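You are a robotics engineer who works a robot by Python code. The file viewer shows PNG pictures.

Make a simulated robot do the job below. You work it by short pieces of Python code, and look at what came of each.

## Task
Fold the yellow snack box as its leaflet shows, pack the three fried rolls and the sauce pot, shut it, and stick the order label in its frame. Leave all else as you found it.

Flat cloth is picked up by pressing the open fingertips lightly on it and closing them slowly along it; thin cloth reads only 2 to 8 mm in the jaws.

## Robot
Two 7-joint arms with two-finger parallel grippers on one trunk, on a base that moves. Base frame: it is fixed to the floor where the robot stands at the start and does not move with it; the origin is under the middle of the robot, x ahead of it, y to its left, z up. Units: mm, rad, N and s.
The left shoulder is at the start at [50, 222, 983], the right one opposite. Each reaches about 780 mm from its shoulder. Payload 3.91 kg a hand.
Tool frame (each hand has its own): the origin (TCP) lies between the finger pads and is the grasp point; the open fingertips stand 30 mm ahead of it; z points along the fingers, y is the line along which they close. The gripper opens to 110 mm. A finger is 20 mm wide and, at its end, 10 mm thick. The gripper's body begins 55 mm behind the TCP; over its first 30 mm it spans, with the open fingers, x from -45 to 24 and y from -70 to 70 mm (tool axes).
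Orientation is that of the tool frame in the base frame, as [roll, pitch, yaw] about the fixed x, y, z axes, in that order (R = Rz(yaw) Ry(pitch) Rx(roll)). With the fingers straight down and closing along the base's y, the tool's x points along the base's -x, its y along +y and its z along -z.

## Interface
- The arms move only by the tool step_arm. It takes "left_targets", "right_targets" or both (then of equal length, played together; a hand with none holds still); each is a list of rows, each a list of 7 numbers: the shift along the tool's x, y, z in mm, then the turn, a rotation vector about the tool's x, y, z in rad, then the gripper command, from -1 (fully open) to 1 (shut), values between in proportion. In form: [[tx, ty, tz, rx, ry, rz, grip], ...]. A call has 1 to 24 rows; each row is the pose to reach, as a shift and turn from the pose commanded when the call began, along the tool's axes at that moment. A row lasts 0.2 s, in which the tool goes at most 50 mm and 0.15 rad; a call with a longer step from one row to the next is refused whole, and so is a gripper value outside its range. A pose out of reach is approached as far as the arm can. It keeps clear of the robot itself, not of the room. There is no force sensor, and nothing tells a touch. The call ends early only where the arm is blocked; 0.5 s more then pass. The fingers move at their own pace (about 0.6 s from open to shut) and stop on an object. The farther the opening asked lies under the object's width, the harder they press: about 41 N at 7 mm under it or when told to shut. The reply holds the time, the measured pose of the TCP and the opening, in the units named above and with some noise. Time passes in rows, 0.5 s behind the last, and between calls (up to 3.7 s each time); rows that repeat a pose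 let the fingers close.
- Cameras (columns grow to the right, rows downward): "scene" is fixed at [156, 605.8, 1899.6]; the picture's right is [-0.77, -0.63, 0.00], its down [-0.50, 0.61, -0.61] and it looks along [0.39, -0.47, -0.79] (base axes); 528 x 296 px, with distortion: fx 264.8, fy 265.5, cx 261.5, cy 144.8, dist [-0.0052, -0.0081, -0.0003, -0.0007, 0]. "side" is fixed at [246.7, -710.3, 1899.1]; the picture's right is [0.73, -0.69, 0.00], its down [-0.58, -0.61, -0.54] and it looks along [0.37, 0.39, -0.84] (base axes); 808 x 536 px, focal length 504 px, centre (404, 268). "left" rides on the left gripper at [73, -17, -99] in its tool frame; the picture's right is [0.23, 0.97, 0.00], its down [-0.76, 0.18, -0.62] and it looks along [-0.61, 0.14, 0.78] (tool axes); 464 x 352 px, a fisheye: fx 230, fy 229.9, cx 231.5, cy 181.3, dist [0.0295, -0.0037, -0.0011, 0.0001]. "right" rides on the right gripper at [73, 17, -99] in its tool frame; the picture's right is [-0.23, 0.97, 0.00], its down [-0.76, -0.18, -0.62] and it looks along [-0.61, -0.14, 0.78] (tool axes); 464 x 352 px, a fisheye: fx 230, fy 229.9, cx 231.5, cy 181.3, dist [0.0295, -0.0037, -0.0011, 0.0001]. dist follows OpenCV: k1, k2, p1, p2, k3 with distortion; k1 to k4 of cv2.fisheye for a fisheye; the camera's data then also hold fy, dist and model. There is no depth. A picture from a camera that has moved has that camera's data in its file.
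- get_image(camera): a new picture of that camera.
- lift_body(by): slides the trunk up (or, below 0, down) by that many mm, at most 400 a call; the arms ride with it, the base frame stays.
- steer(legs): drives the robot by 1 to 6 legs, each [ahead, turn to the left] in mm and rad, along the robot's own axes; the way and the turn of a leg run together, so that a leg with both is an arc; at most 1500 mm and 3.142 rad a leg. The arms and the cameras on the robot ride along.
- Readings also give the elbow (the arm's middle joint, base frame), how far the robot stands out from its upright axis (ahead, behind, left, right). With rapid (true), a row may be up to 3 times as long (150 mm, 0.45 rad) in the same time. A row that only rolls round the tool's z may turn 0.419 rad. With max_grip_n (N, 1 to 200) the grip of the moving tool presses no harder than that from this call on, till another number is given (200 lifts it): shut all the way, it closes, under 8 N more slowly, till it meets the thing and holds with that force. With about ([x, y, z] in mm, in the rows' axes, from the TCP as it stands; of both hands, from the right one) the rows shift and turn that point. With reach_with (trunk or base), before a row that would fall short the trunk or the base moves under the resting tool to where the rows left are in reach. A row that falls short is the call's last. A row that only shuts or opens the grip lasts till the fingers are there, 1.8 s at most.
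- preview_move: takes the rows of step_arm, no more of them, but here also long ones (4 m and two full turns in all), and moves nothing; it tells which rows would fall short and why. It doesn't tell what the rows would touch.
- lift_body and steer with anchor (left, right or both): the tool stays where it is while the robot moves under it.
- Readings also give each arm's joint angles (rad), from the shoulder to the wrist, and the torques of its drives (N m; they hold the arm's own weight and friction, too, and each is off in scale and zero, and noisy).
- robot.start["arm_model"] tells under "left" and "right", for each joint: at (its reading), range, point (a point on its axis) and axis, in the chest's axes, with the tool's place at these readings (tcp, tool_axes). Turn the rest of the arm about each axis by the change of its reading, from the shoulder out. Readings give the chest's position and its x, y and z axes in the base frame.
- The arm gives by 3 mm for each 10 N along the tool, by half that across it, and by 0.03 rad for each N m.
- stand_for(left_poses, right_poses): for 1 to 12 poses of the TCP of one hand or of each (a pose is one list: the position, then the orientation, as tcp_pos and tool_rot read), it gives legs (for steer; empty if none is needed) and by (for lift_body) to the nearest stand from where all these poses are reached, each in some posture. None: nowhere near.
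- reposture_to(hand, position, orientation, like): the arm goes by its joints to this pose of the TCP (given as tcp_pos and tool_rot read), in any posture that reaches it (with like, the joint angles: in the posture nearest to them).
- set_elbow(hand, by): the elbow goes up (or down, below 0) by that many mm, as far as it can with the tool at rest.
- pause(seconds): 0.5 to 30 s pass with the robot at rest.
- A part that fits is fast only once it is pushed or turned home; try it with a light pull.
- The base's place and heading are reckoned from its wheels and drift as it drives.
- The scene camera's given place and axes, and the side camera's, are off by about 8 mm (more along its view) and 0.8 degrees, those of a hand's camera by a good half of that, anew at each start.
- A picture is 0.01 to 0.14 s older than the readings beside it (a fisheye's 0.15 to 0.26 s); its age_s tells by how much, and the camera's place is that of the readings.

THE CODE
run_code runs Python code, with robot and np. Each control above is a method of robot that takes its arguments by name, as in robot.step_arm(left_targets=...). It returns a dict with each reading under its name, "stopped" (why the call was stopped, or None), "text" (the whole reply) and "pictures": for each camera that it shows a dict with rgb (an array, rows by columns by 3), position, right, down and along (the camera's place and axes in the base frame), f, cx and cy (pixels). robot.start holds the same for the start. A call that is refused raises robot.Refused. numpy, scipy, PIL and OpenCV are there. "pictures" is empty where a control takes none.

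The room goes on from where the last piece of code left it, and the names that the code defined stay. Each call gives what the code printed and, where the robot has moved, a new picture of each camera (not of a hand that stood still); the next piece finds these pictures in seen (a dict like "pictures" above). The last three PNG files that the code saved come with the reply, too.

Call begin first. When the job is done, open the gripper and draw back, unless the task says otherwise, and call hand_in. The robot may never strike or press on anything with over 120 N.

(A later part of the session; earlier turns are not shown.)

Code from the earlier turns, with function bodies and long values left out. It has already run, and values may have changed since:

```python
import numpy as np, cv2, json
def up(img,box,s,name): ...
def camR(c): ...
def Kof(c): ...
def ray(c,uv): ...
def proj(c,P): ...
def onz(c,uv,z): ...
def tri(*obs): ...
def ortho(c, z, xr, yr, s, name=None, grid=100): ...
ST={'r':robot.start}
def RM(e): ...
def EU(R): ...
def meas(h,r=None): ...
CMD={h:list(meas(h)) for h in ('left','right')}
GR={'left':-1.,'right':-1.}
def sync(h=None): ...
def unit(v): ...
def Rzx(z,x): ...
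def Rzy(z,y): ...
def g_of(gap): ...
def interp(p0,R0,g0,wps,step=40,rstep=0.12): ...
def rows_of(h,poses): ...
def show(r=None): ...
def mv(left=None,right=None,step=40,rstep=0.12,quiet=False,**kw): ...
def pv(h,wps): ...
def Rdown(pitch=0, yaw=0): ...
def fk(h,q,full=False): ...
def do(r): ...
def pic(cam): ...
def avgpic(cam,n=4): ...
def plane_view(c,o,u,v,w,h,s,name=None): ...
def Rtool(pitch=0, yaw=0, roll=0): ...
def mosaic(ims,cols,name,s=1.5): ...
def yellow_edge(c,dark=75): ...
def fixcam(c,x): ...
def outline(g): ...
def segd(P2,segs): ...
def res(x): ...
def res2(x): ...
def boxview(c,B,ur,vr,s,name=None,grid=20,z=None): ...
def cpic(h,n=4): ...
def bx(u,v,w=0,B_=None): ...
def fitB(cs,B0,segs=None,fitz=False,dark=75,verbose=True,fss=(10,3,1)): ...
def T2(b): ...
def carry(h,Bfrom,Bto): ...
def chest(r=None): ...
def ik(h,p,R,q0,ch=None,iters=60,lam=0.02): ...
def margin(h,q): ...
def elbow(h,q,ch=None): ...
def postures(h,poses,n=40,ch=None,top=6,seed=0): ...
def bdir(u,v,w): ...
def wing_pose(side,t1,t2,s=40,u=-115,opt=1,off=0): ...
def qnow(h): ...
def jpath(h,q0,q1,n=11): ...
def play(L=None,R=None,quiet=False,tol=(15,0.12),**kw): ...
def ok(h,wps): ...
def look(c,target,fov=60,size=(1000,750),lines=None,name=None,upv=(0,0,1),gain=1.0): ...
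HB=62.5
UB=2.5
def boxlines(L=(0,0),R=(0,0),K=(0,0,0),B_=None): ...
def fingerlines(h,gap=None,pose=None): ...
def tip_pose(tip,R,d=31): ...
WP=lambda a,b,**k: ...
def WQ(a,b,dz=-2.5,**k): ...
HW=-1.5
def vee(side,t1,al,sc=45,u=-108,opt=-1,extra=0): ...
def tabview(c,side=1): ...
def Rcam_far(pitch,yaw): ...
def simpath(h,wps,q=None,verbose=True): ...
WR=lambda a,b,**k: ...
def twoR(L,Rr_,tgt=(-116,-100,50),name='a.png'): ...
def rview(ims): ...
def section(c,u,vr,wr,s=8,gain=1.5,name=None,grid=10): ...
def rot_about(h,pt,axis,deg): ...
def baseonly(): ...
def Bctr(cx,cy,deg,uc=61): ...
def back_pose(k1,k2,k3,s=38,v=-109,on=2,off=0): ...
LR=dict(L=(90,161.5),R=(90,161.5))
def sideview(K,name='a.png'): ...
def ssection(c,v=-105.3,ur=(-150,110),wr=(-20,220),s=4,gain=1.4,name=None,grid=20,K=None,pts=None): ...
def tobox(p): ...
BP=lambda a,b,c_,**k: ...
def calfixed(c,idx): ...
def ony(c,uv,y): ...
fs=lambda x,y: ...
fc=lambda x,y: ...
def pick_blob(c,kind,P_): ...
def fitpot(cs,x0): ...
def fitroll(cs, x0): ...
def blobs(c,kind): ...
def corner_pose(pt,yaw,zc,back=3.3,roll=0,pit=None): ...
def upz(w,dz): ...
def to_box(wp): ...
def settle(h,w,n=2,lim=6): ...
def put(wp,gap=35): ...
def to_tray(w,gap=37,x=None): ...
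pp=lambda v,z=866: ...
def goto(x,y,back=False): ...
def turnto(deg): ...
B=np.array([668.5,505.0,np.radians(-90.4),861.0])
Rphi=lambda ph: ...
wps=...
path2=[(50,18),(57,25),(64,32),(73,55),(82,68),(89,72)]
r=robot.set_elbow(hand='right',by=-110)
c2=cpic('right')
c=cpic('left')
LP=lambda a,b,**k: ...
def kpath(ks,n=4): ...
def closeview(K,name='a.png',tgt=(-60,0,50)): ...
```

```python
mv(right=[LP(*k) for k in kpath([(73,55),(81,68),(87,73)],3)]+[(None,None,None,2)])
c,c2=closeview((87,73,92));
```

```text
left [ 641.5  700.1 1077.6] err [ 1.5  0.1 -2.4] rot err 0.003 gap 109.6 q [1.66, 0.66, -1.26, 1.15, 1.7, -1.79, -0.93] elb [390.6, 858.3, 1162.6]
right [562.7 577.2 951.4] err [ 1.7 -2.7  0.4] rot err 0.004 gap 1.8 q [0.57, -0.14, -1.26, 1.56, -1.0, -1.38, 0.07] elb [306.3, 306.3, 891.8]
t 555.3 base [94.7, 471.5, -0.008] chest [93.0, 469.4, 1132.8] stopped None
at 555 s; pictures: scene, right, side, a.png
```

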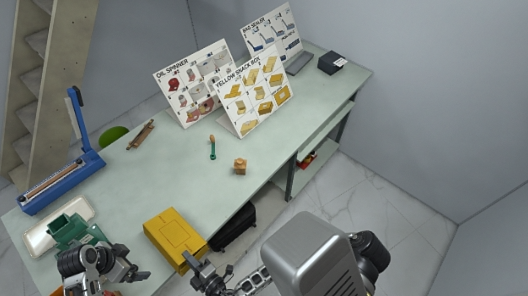

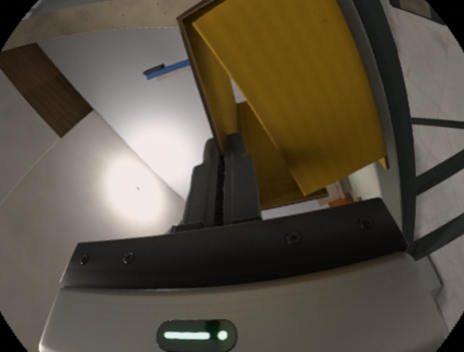

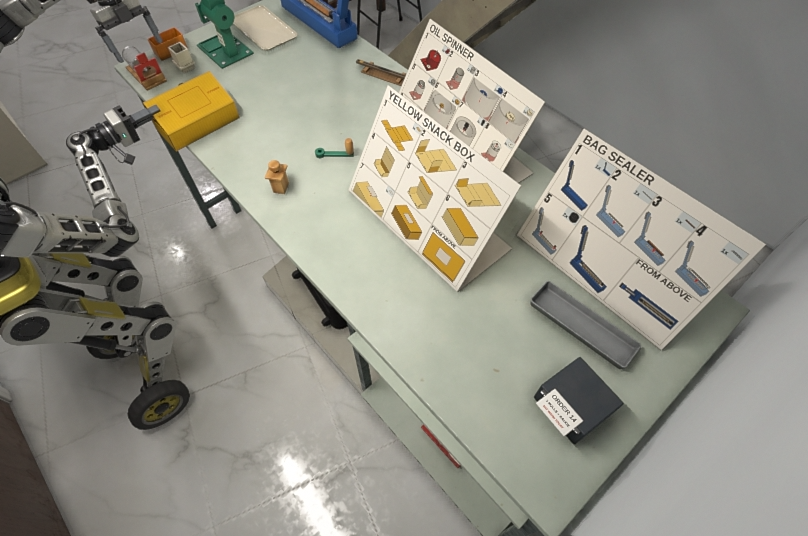

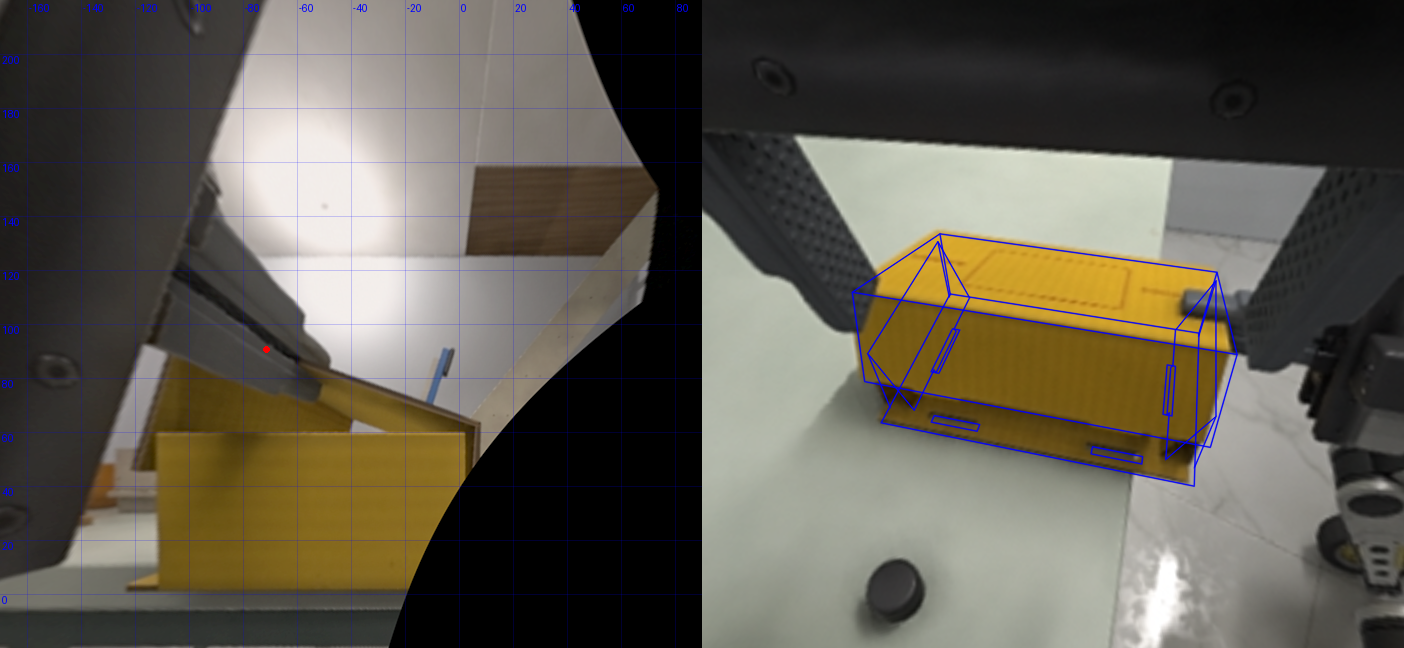

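```python
boxview(c,B,(-150,-90),(-130,130),5,'b.png',grid=10)
B[1]-=1.8; B[0]+=1.0; B[2]=np.radians(-91.2)
Rl=Rtool(8,-91.2)
def lidpt(ph,s=105,v=-5,k1=90,n=1.5):
    a=np.radians(ph); p=np.array([UB+HB*np.cos(np.radians(k1)),HW+HB*np.sin(np.radians(k1))])+s*np.array([np.cos(a),np.sin(a)])+n*np.array([np.sin(a),-np.cos(a)])
    return bx(p[0],v,p[1])
def edge_pose(pt,R): return pt-10*R[:,0]-31*R[:,2],R
w=edge_pose(lidpt(160),Rl); print(tobox(lidpt(160)))
ok('left',[upz(w,50),w,edge_pose(lidpt(180),Rl)])
mv(left=[upz(w,60)+(g_of(50),),upz(w,15),(None,None,None,2)],quiet=True)
off=settle('left',upz(w,6))
c,c2=closeview((89,71,93),tgt=(-100,0,50)); show()
```

```text
[-95.7  -5.   98.3]
left [666.1 594.4 997.4] err [ 1.4  2.8 -1.3] rot err 0.001 gap 54.8 q [1.56, 0.37, -1.34, 1.03, 1.56, -1.68, -0.92] elb [429.7, 776.3, 1136.1]
right [562.7 577.6 951. ] err [ 1.7 -2.3  0. ] rot err 0.005 gap 1.8 q [0.59, -0.14, -1.27, 1.56, -0.98, -1.39, 0.08] elb [308.1, 303.6, 890.5]
t 559.0 base [94.8, 471.5, -0.008] chest [93.1, 469.5, 1132.4] stopped None
at 559 s; pictures: scene, left, side, b.png, a.png
```

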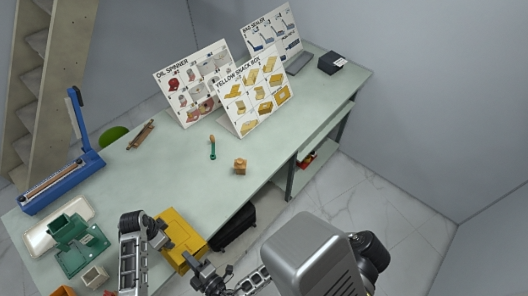

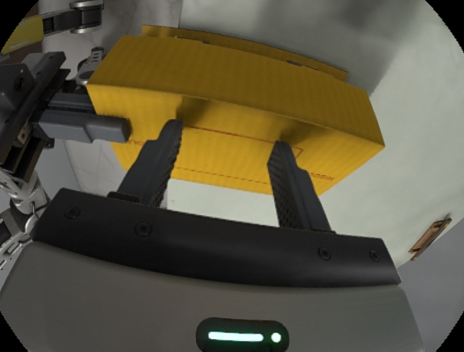

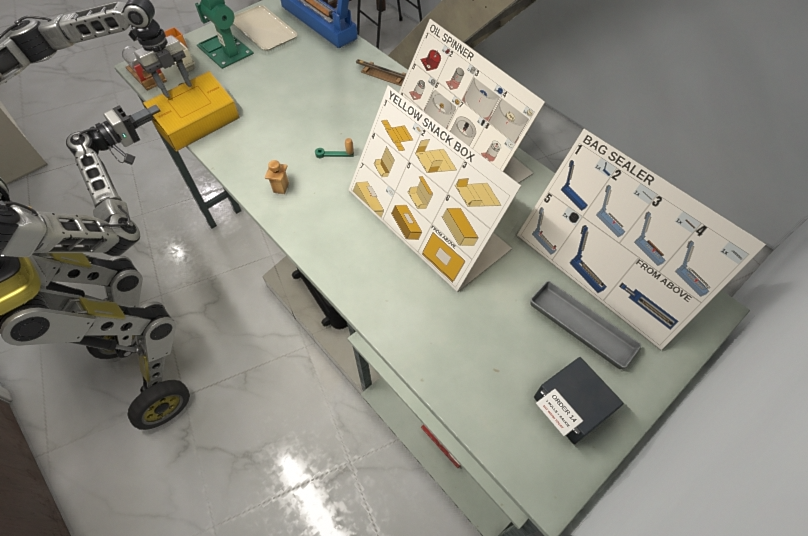

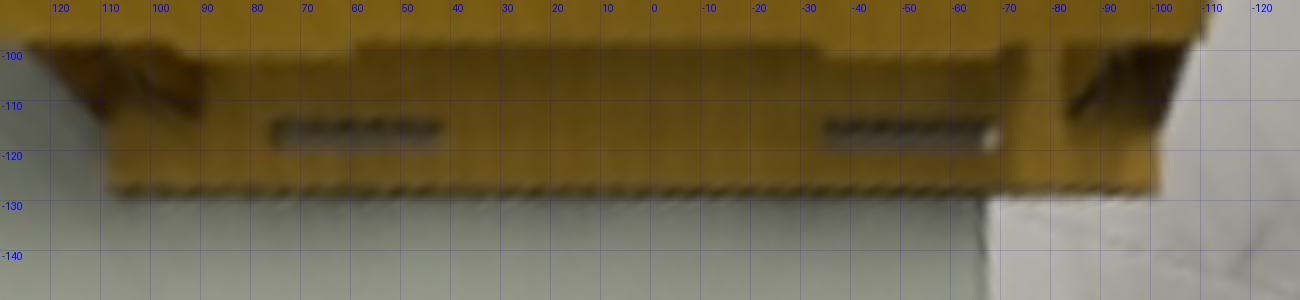

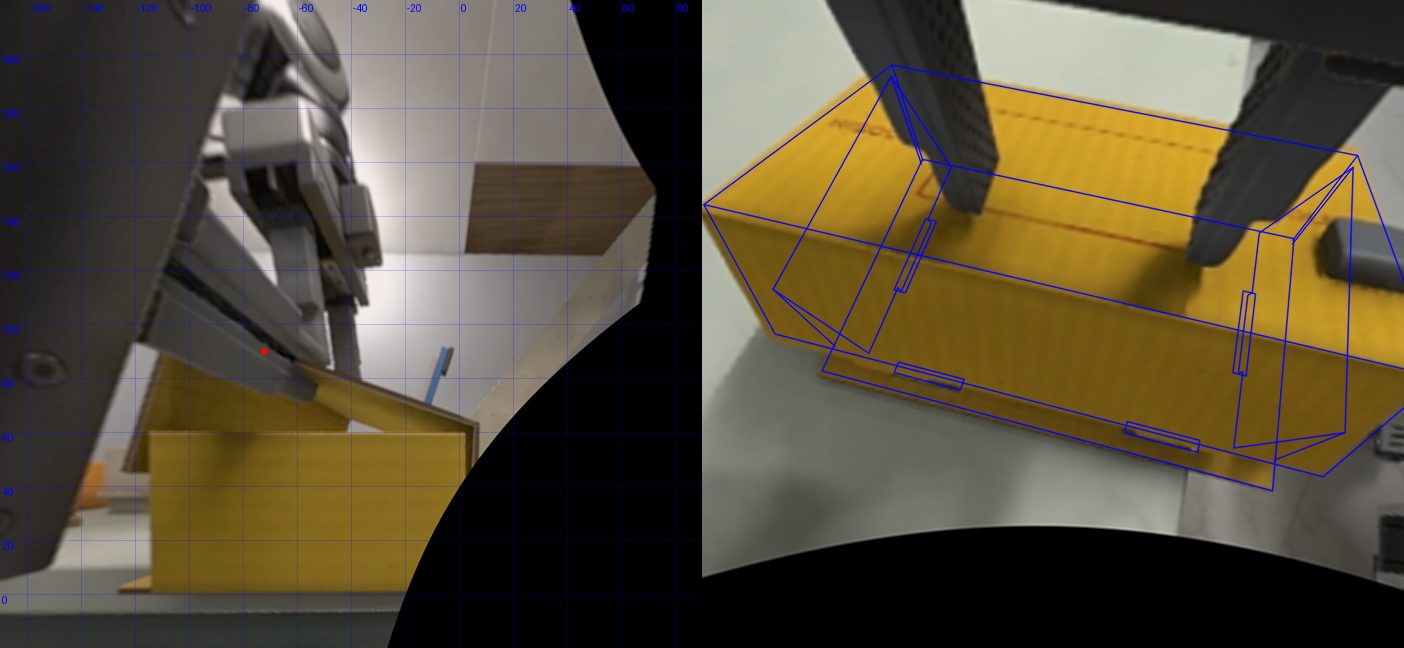

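```python
import inspect
print(B, CMD, GR, off, w)
show()
```

```text
[669.5 503.2  -1.6 861. ] {'left': [array([664.7, 591.6, 998.7]), array([[ 0. ,  1. , -0. ],
       [ 1. , -0. , -0.1],
       [-0.1,  0. , -1. ]])], 'right': [array([561. , 579.9, 951. ]), array([[-0. ,  0. ,  1. ],
       [-0.9,  0.3, -0. ],
       [-0.3, -0.9,  0. ]])]} {'left': 0.09090909090909094, 'right': 1.0} [-1.4 -2.8  1.3] (array([666.4, 593.4, 991.4]), array([[ 0. ,  1. , -0. ],
       [ 1. , -0. , -0.1],
       [-0.1,  0. , -1. ]]))
left [666.1 594.4 997.4] err [ 1.4  2.8 -1.3] rot err 0.001 gap 54.8 q [1.56, 0.37, -1.34, 1.03, 1.56, -1.68, -0.92] elb [429.7, 776.3, 1136.1]
right [562.7 577.6 951. ] err [ 1.7 -2.3  0. ] rot err 0.005 gap 1.8 q [0.59, -0.14, -1.27, 1.56, -0.98, -1.39, 0.08] elb [308.1, 303.6, 890.5]
t 559.0 base [94.8, 471.5, -0.008] chest [93.1, 469.5, 1132.4] stopped None
at 559 s; pictures: none, as the robot has not moved
```

```python
np.set_printoptions(precision=2,suppress=True)
c,c2=closeview((89,71,93),'a.png')
mosaic([c['rgb'],c2['rgb']],2,'b.png',1.8)
s=pic('scene'); sd=pic('side')
mosaic([look(s,bx(-60,0,50),30,size=(700,600))['drawn'],look(sd,bx(-60,0,50),22,size=(700,600))['drawn']],2,'c.png',1)
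```

```text
at 559 s; pictures: a.png, b.png, c.png
```

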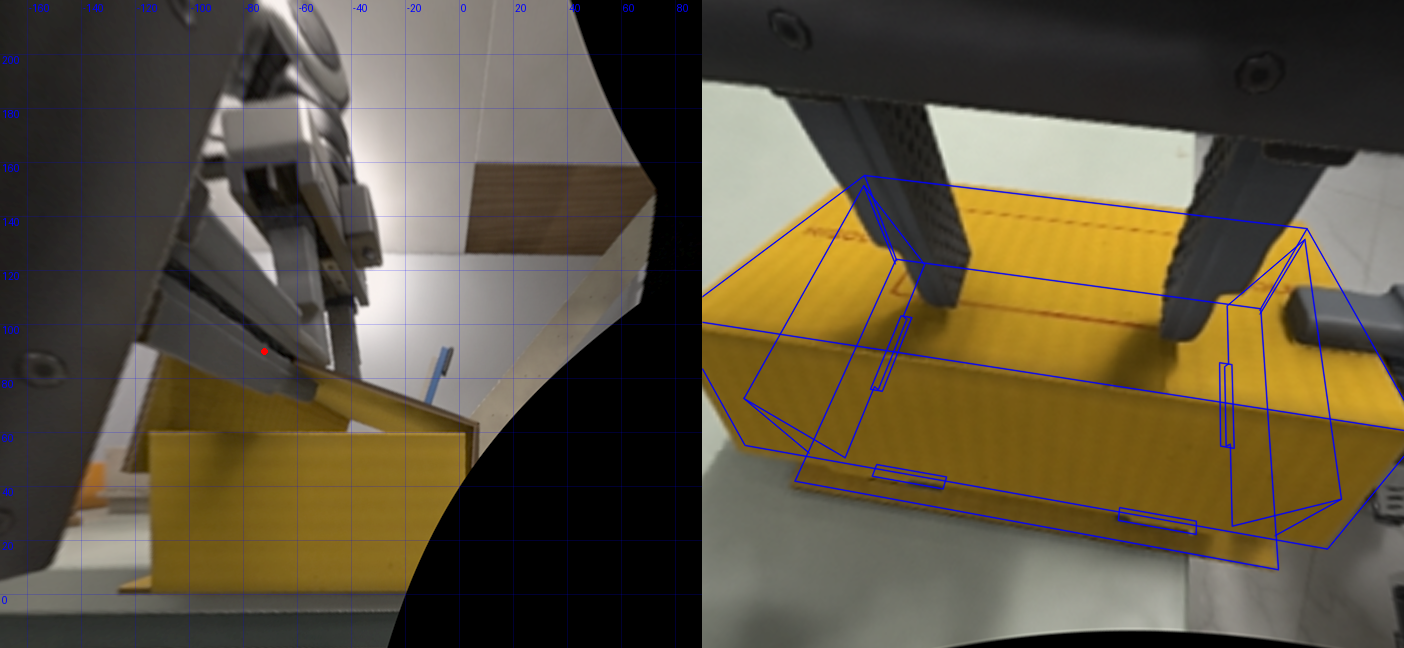

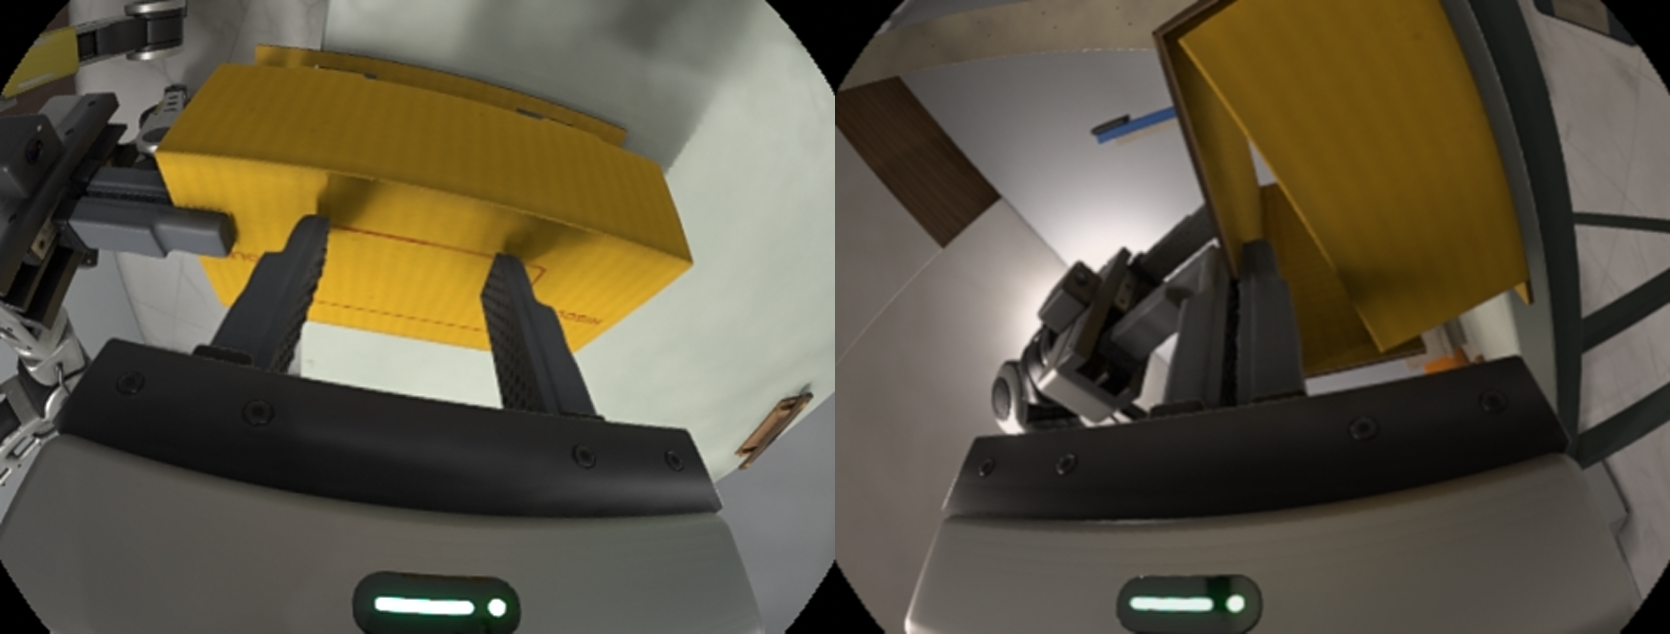

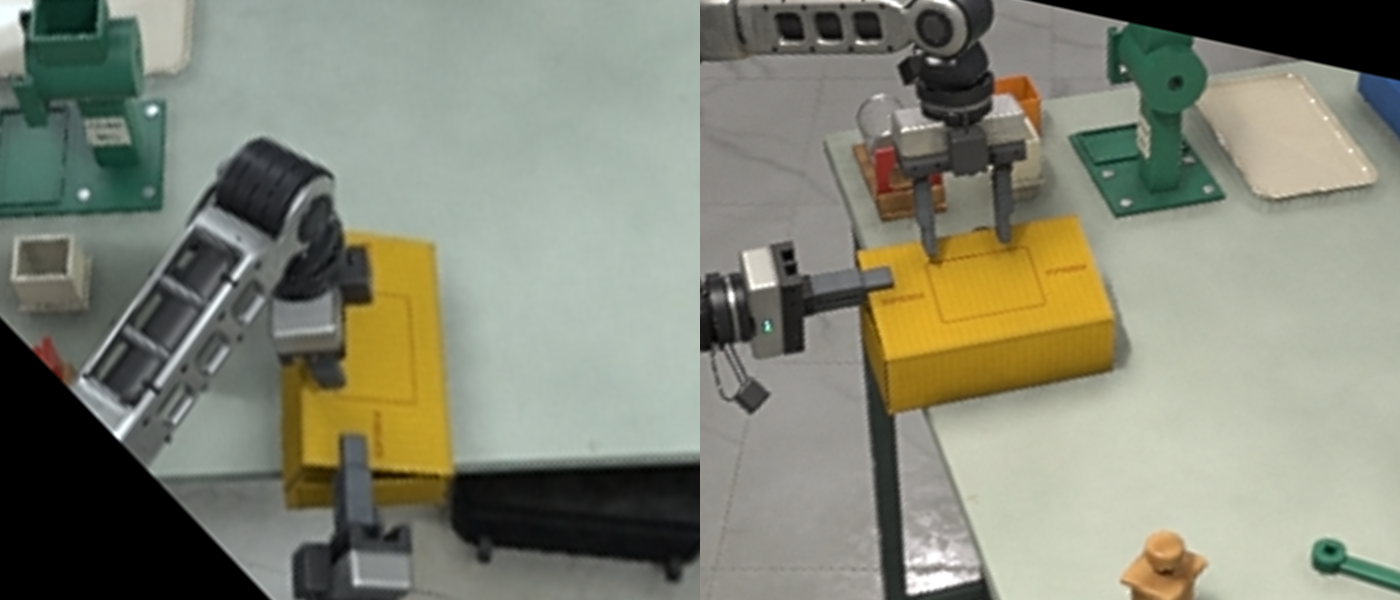

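```python
mv(left=[(w[0]+off,w[1],None,2)],step=6,quiet=True)
mv(right=[(None,None,g_of(12),3)],quiet=True)
p,R=CMD['right']
mv(right=[(p+bdir(0,-65,0),R,None,5)],step=15)
c,c2=closeview((89,71,93),'a.png')
```

```text
left [666.3 591.7 992.3] err [ 1.34  1.15 -0.44] rot err 0.003 gap 50.1 q [1.56, 0.37, -1.35, 1.03, 1.56, -1.66, -0.92] elb [430.6, 776.6, 1129.1]
right [496.3 579.7 949.3] err [ 0.27 -1.52 -1.69] rot err 0.004 gap 12.2 q [0.48, -0.13, -1.36, 1.7, -1.08, -1.51, 0.02] elb [280.4, 303.7, 875.1]
t 562.9 base [94.7, 471.5, -0.008] chest [93.2, 469.5, 1132.7] stopped None
at 563 s; pictures: scene, right, left, side, a.png
```

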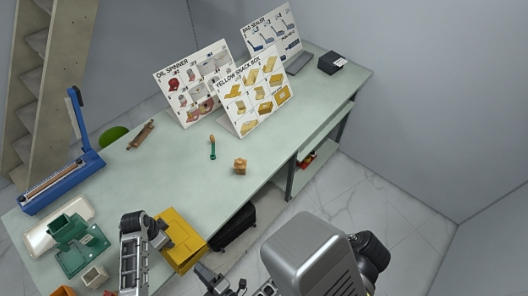

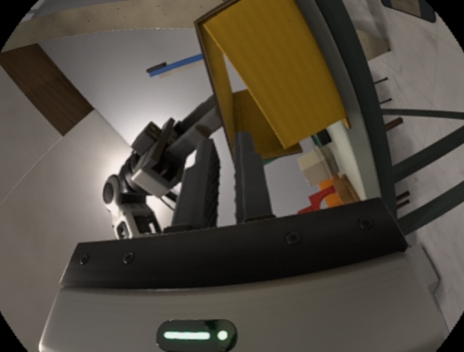

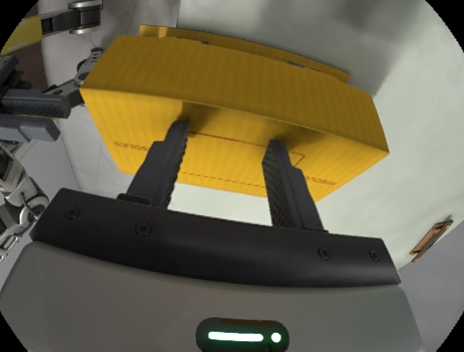

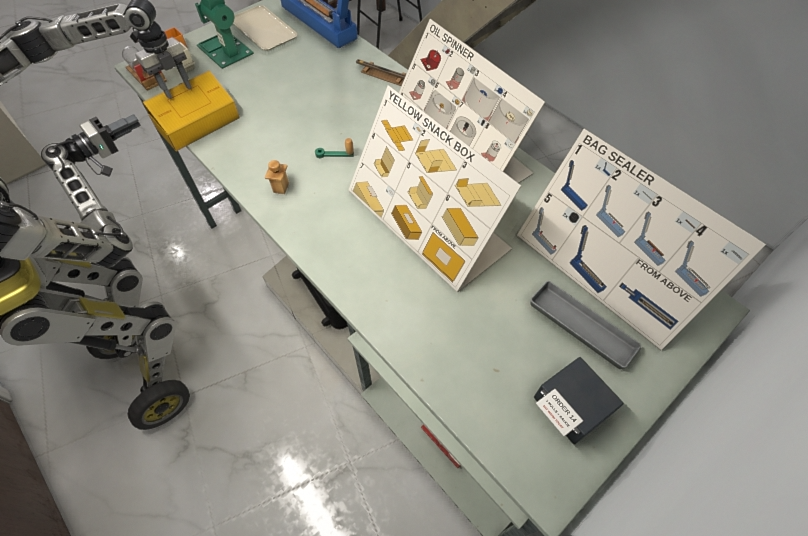

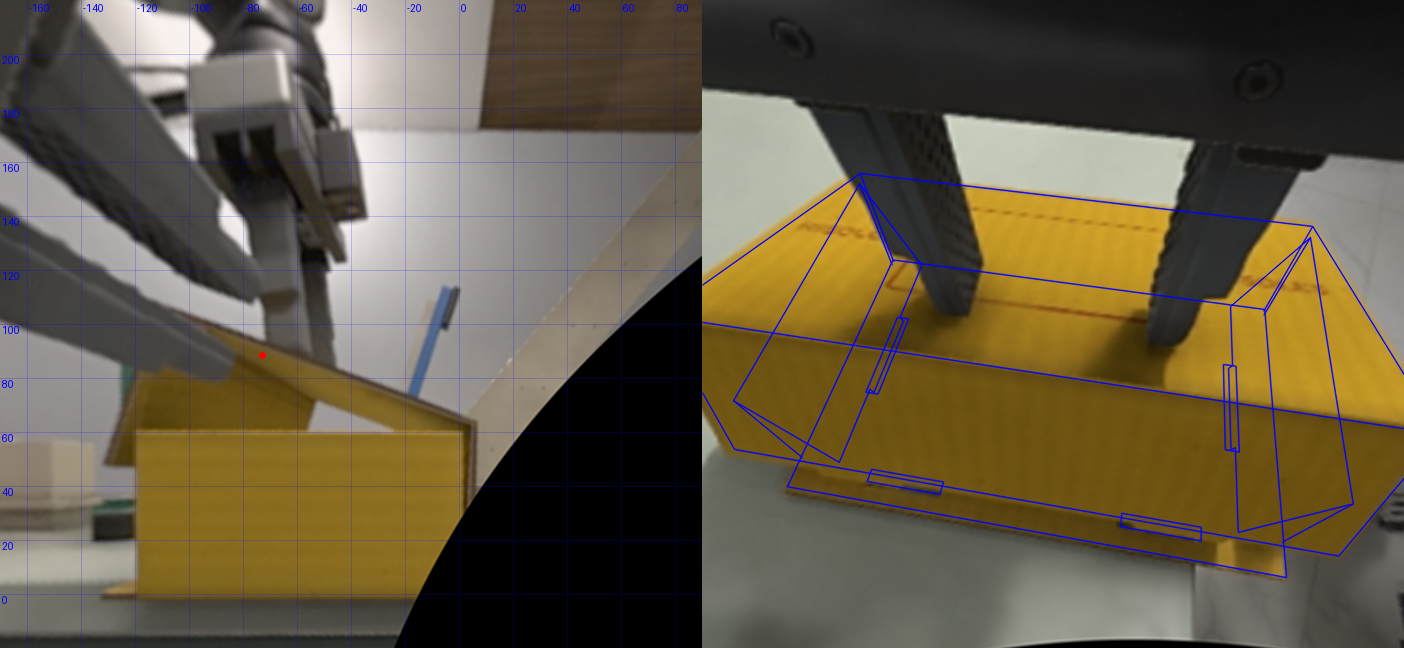

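```python
p,R=CMD['right']
wr=(bx(-185,-180,50),R)
print(ok('right',[(wr[0],wr[1],None,4)]))
mv(right=[(wr[0],wr[1],None,4)],step=30,quiet=True)
mv(left=[(edge_pose(lidpt(ph),Rl)[0]+off,Rl,None,1) for ph in (162,164,166,168)],step=8)
c,c2=closeview((89,79,93),'a.png')
```

```text
Traceback (most recent call last):
  File "code105", line 3, in <module>
    print(ok('right',[(wr[0],wr[1],None,4)]))
          ~~^^^^^^^^^^^^^^^^^^^^^^^^^^^^^^^^
  File "code25", line 28, in ok
    if 'every row' not in t: raise RuntimeError(t)
                             ^^^^^^^^^^^^^^^^^^^^^
RuntimeError: right hand would fall short: row 4 (row 4: the arm would meet the robot's body; short by 33.0 mm and 0.0 rad; no clear posture reaches the last pose from here; it does with the tool turned by [0.0, 0.105, 0.244] rad about the base axes; with reach_with the robot looks for a place from which the rows are in reach)
at 563 s; pictures: scene, side
```

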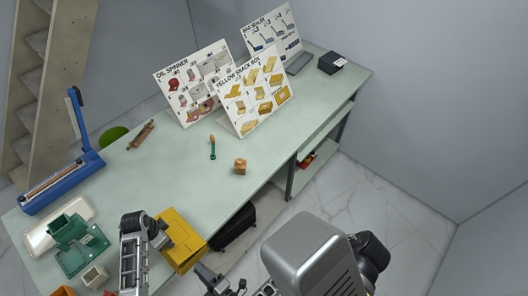

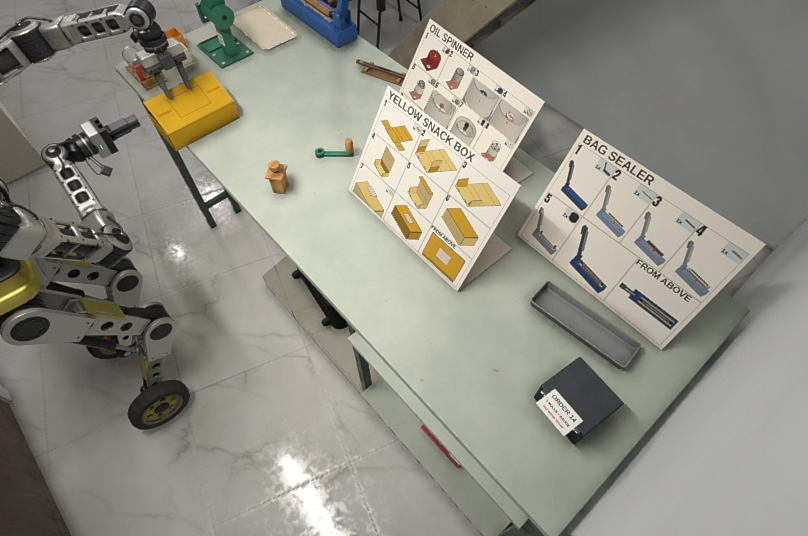

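```python
p,R=CMD['right']
for u,v,ww,ang in [(-160,-165,60,0),(-150,-165,55,0),(-130,-175,10,90),(-110,-175,10,120),(-100,-175,20,135),(-130,-175,30,90)]:
    a=np.radians(ang)
    Rr=Rzx(bdir(0,1,0),bdir(np.cos(a),0,np.sin(a))) if ang else R
    try: ok('right',[(bx(u,v,ww),Rr,None,6)]); print(u,v,ww,ang,'ok', tobox(bx(u,v,ww)+Rr@[73,17,-99]))
    except Exception as e: print(u,v,ww,ang,str(e)[:200])
```

```text
-160 -165 60 0 right hand would fall short: row 6 (row 6: the arm would meet the robot's body; short by 10.0 mm and 0.0 rad; no clear posture reaches the last pose from here; it does with the base -100.0 mm ahead an
-150 -165 55 0 ok [ -85.84 -263.11   14.06]
-130 -175 10 90 ok [-113. -274.   83.]
-110 -175 10 120 ok [-131.78 -274.     81.72]
-100 -175 20 135 ok [-139.6  -274.     83.64]
-130 -175 30 90 ok [-113. -274.  103.]
at 563 s; pictures: scene, side
```

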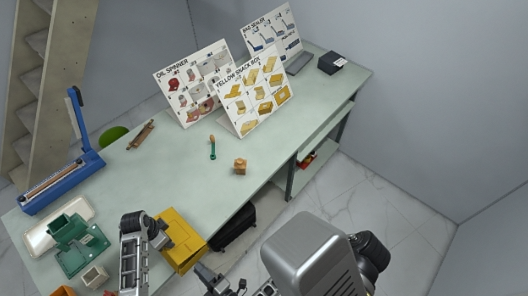

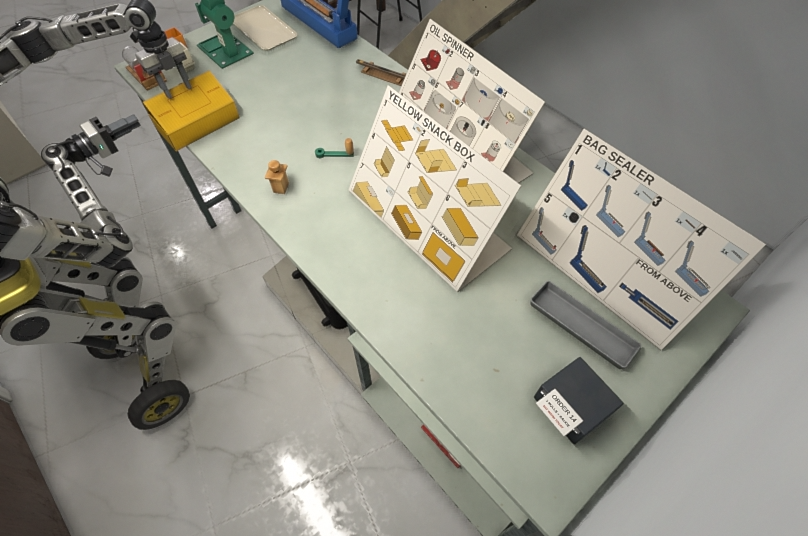

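```python
Rv=Rzx(bdir(0,1,0),bdir(0,0,1))
wps=[(bx(-100,-178,50),Rv,None,8),(bx(-143,-168,-15),Rv,None,4)]
ok('right',wps)
mv(right=wps,step=30,quiet=True)
mv(left=[(edge_pose(lidpt(ph),Rl)[0]+off,Rl,None,1) for ph in (162,164,166,168)],step=8)
def cv(K,name='a.png'):
    c2=cpic('right'); c=cpic('left')
    mosaic([ssection(c2,ur=(-170,30),wr=(-30,130),s=4),look(c,bx(-110,0,20),70,size=(800,640),lines=boxlines(K=K,**LR) if K else None)['drawn']],2,name,1); return c,c2
c,c2=cv((89,79,93))
```

```text
Traceback (most recent call last):
  File "code107", line 3, in <module>
    ok('right',wps)
    ~~^^^^^^^^^^^^^
  File "code25", line 28, in ok
    if 'every row' not in t: raise RuntimeError(t)
                             ^^^^^^^^^^^^^^^^^^^^^
RuntimeError: right hand would fall short: row 12 (row 12: the arm would meet the robot's body; short by 9.0 mm and 0.0 rad; the last pose is in reach with the trunk moved by -50.0 mm; with reach_with the robot looks for a place from which the rows are in reach)
at 563 s; pictures: scene, side
```

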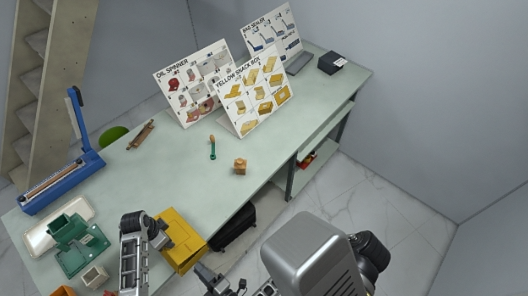

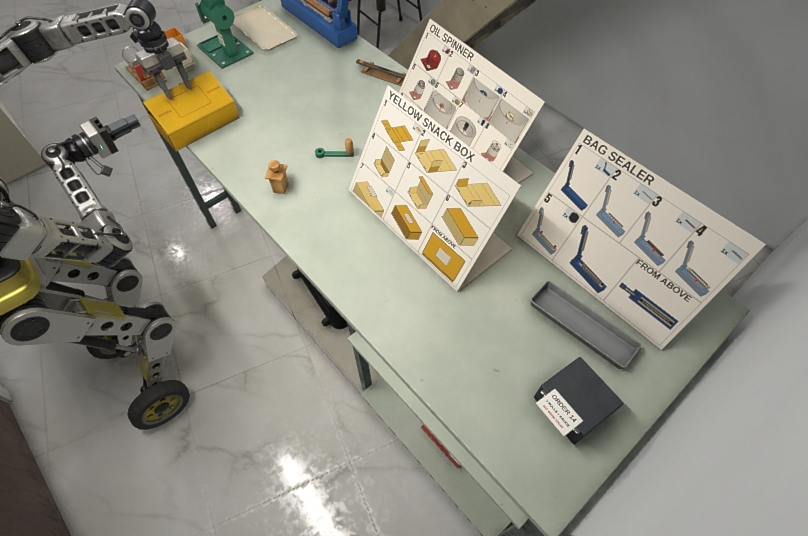

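```python
a=np.radians(110); Rv=Rzx(bdir(0,1,0),bdir(np.cos(a),0,np.sin(a)))
wps=[(bx(-95,-178,50),Rv,None,8),(bx(-115,-165,-12),Rv,None,4)]
ok('right',wps)
mv(right=wps,step=30,quiet=True)
mv(left=[(edge_pose(lidpt(ph),Rl)[0]+off,Rl,None,1) for ph in (162,164,166,168)],step=8)
def cv(K,name='a.png'):
    c2=cpic('right'); c=cpic('left')
    mosaic([ssection(c2,ur=(-170,30),wr=(-30,130),s=4),look(c,bx(-110,0,20),70,size=(800,640),lines=boxlines(K=K,**LR) if K else None)['drawn']],2,name,1); return c,c2
c,c2=cv((89,79,93))
```

```text
left [665.1 595.6 977.3] err [ 0.05  0.81 -1.41] rot err 0.003 gap 50.1 q [1.53, 0.38, -1.36, 1.04, 1.55, -1.64, -0.92] elb [427.7, 780.0, 1125.1]
right [508.9 619.6 848.7] err [ 1.96 -2.03 -0.3 ] rot err 0.002 gap 12.2 q [0.68, -0.27, -1.73, 1.2, -0.83, -1.63, -1.74] elb [314.7, 342.8, 914.9]
t 569.0 base [94.7, 471.5, -0.008] chest [92.2, 469.0, 1133.6] stopped None
at 569 s; pictures: scene, right, left, side, a.png
```

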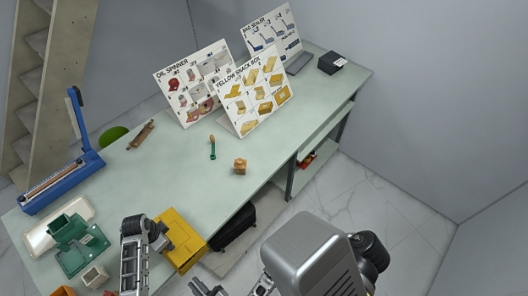

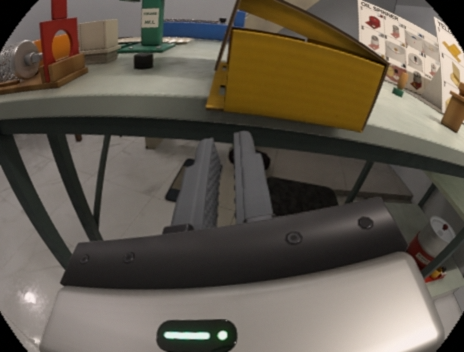

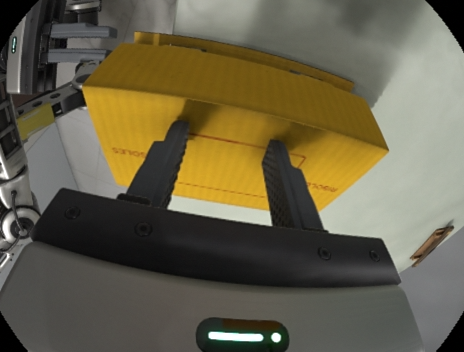

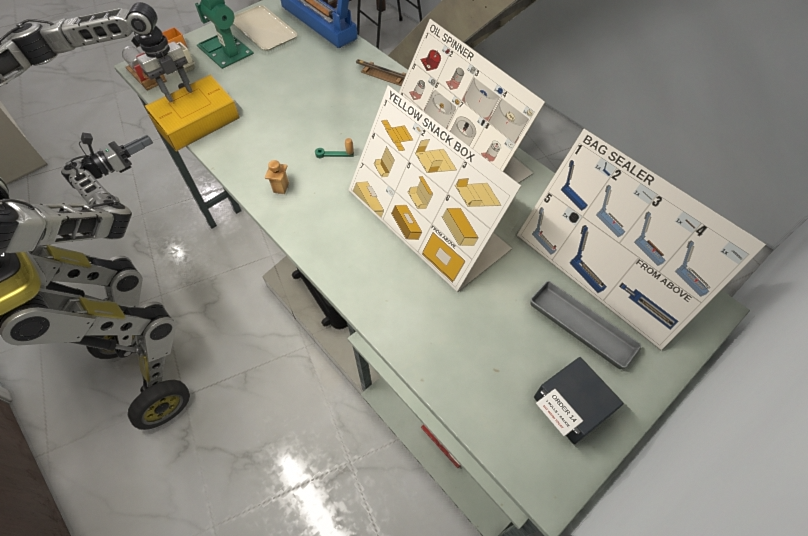

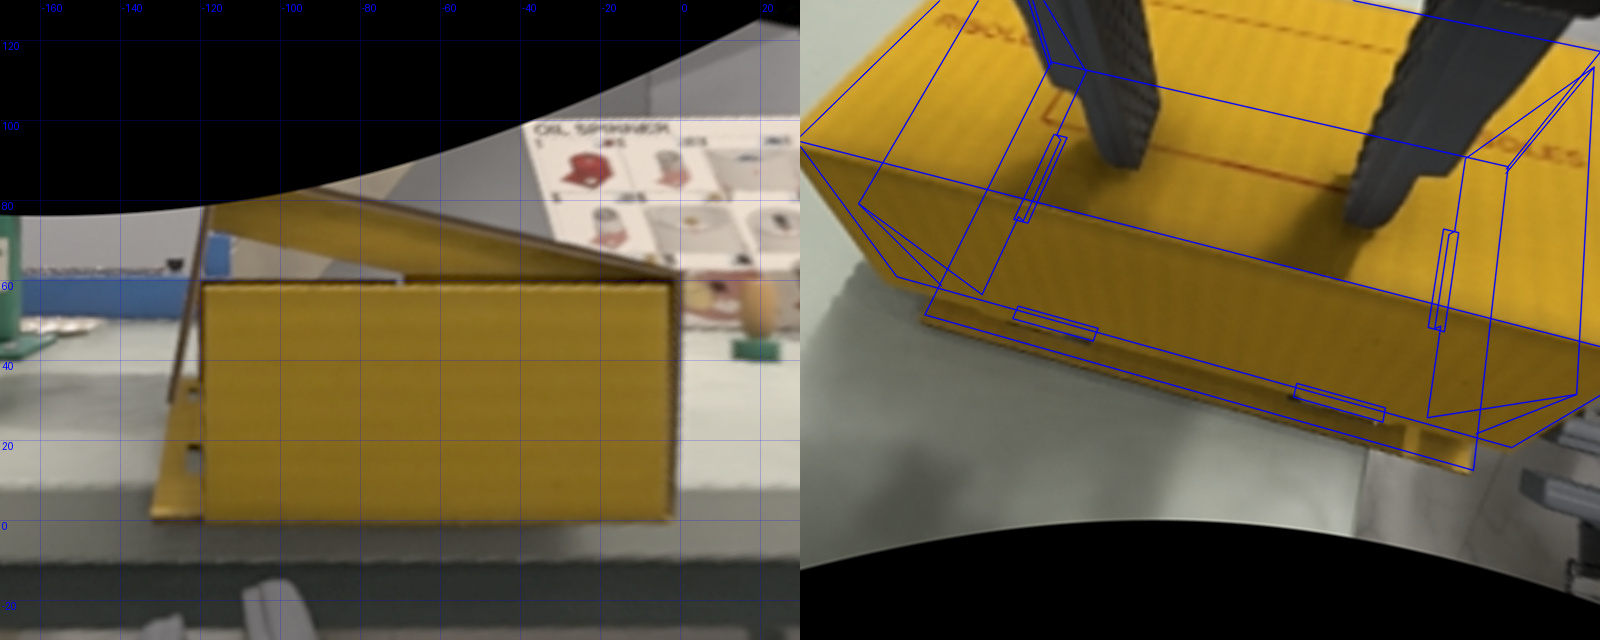

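```python
mv(left=[(edge_pose(lidpt(ph),Rl)[0]+off,Rl,None,1) for ph in (170,172,174,175)],step=8)
c,c2=cv(None)
```

```text
left [664.9 598.3 965.5] err [-0.19  1.43 -0.56] rot err 0.003 gap 50.1 q [1.51, 0.39, -1.36, 1.05, 1.54, -1.62, -0.93] elb [426.6, 781.7, 1119.2]
right [508.9 619.6 848.6] err [ 1.96 -2.03 -0.4 ] rot err 0.002 gap 12.2 q [0.68, -0.27, -1.73, 1.2, -0.83, -1.63, -1.74] elb [314.7, 342.8, 914.9]
t 570.1 base [94.7, 471.5, -0.008] chest [92.2, 469.0, 1133.6] stopped None
at 570 s; pictures: scene, left, side, a.png
```

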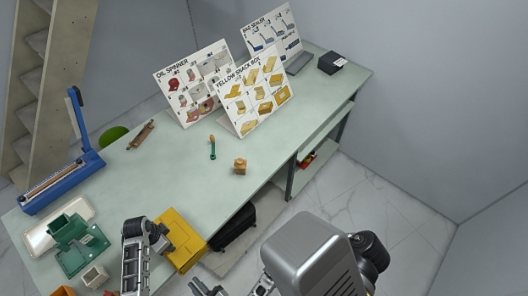

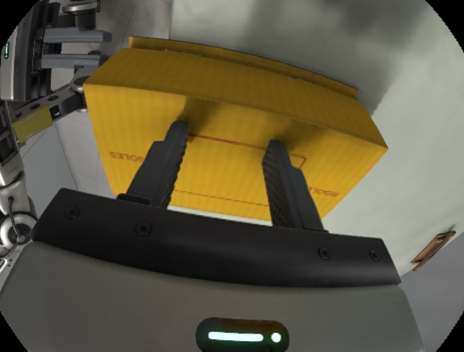

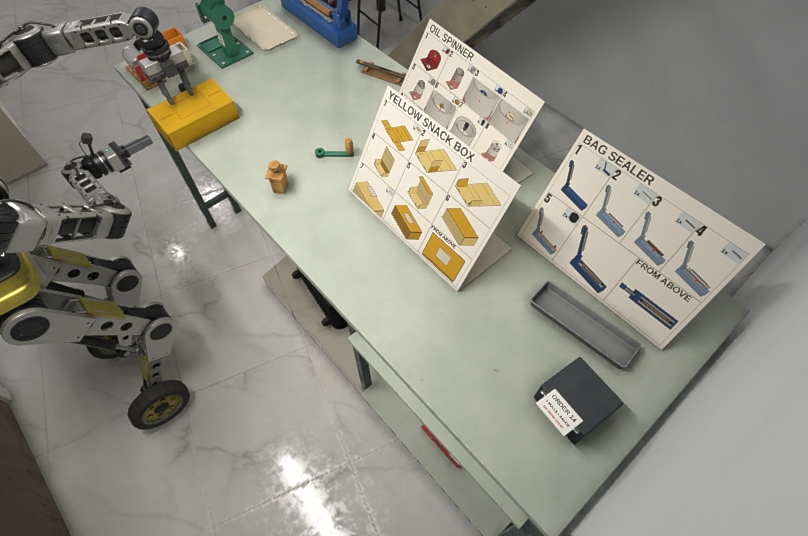

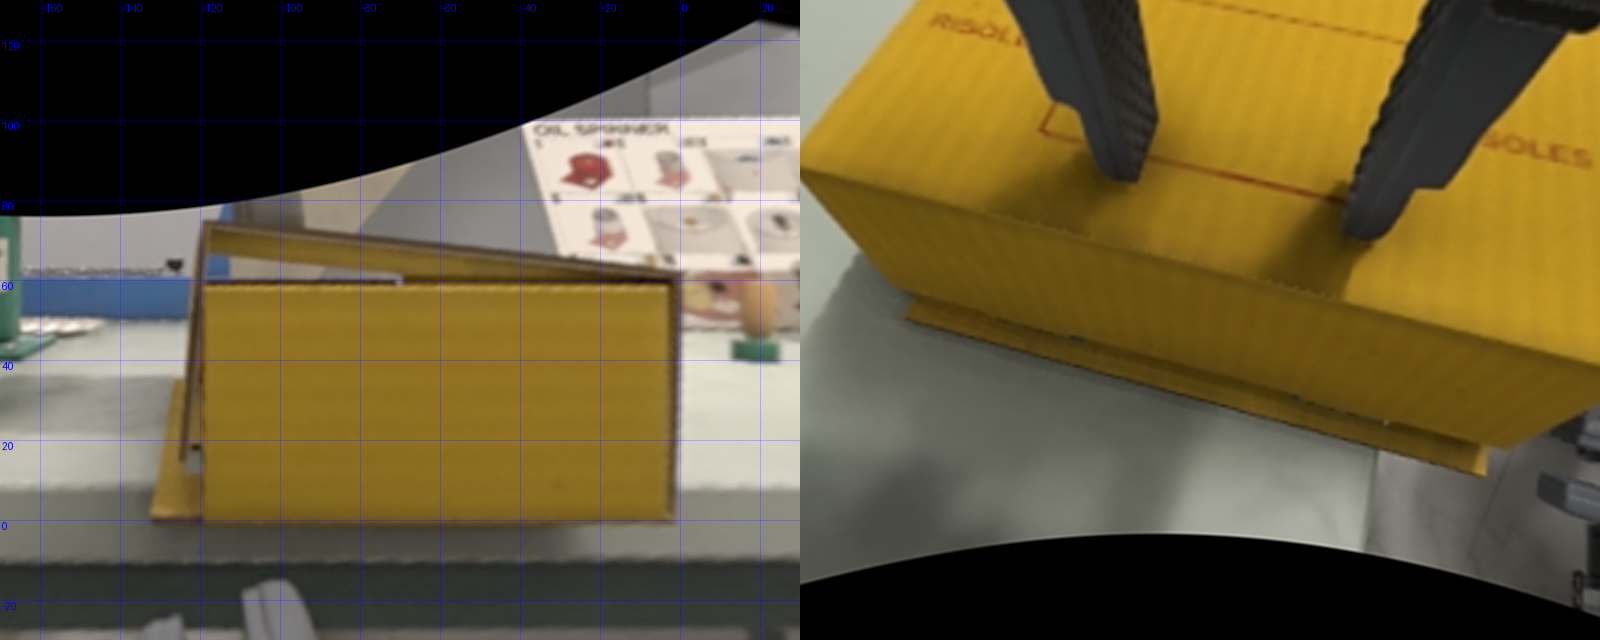

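```python
mv(left=[(edge_pose(lidpt(ph),Rl)[0]+off,Rl,None,1) for ph in (176,177,178,178.7)],step=8)
c,c2=cv(None)
```

```text
left [666.  599.5 958.6] err [ 0.9   2.16 -0.7 ] rot err 0.003 gap 50.1 q [1.49, 0.39, -1.36, 1.05, 1.53, -1.61, -0.93] elb [425.7, 783.6, 1114.8]
right [508.9 619.6 848.6] err [ 1.96 -2.03 -0.4 ] rot err 0.002 gap 12.2 q [0.68, -0.27, -1.73, 1.2, -0.83, -1.63, -1.74] elb [314.7, 342.8, 914.9]
t 571.3 base [94.8, 471.5, -0.008] chest [92.3, 469.0, 1133.6] stopped None
at 571 s; pictures: scene, left, side, a.png
```

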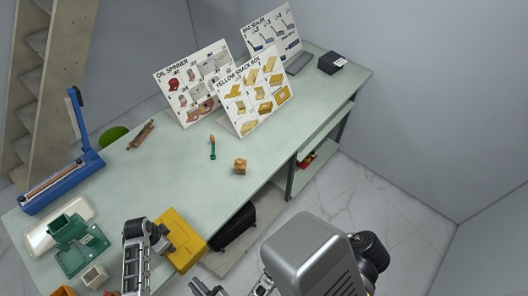

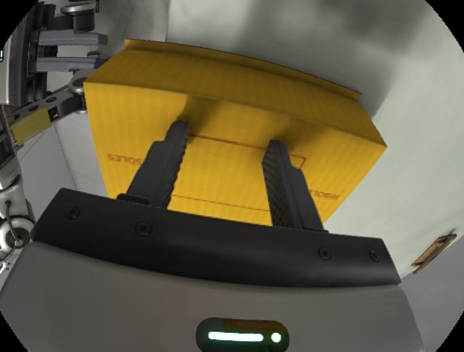

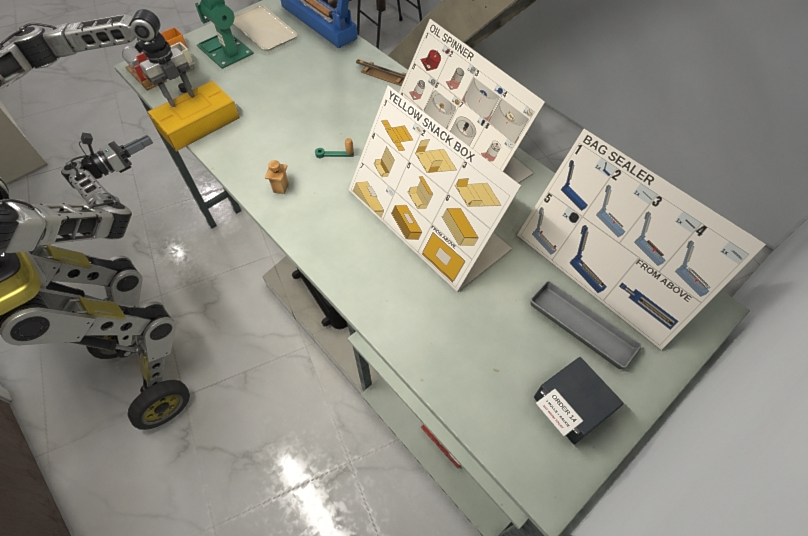

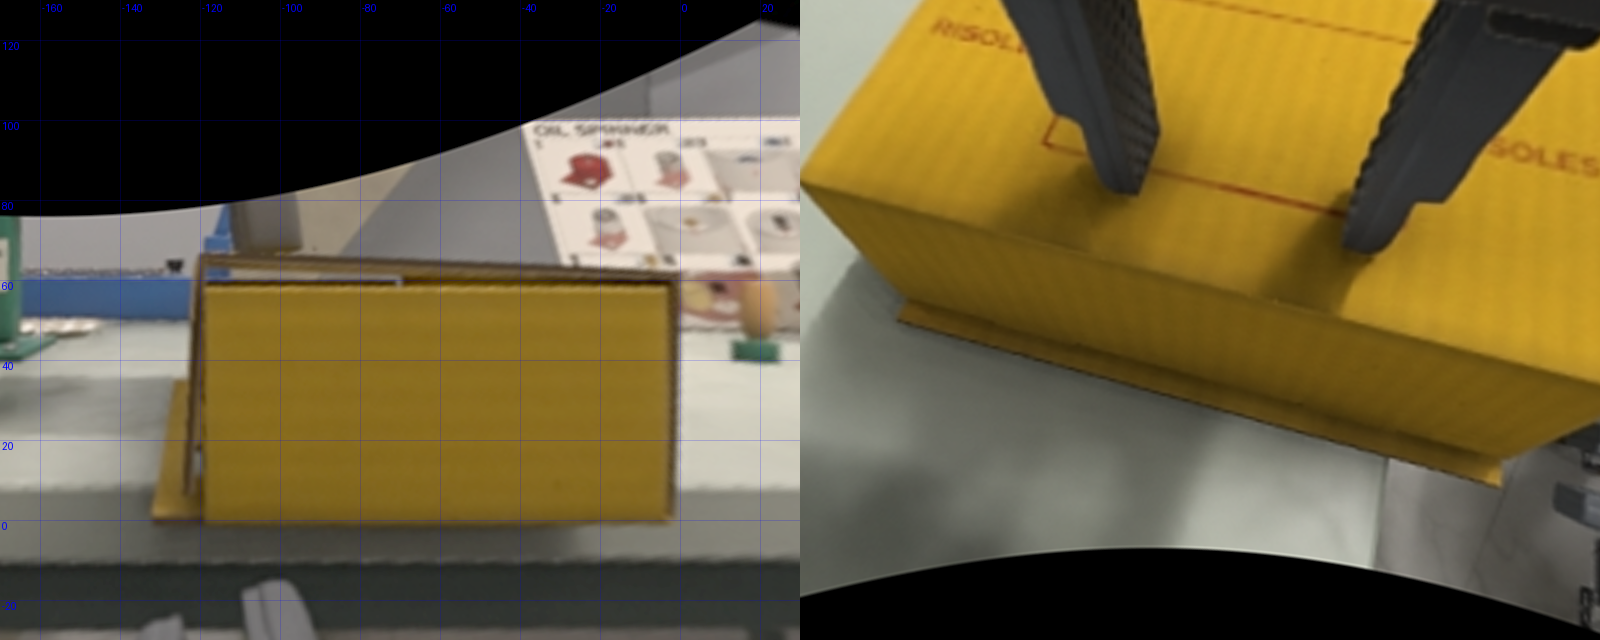

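```python
c2=cpic('right',10)
mosaic([ssection(c2,ur=(-140,-100),wr=(-10,75),s=11,grid=5),ssection(c2,ur=(-20,20),wr=(-10,75),s=11,grid=5),ssection(c2,v=-55,ur=(-140,-100),wr=(-10,75),s=11,grid=5)],3,'a.png',1)
print(tobox(c2['position']))
```

```text
[-121.41 -265.64   62.15]
at 571 s; pictures: a.png
```

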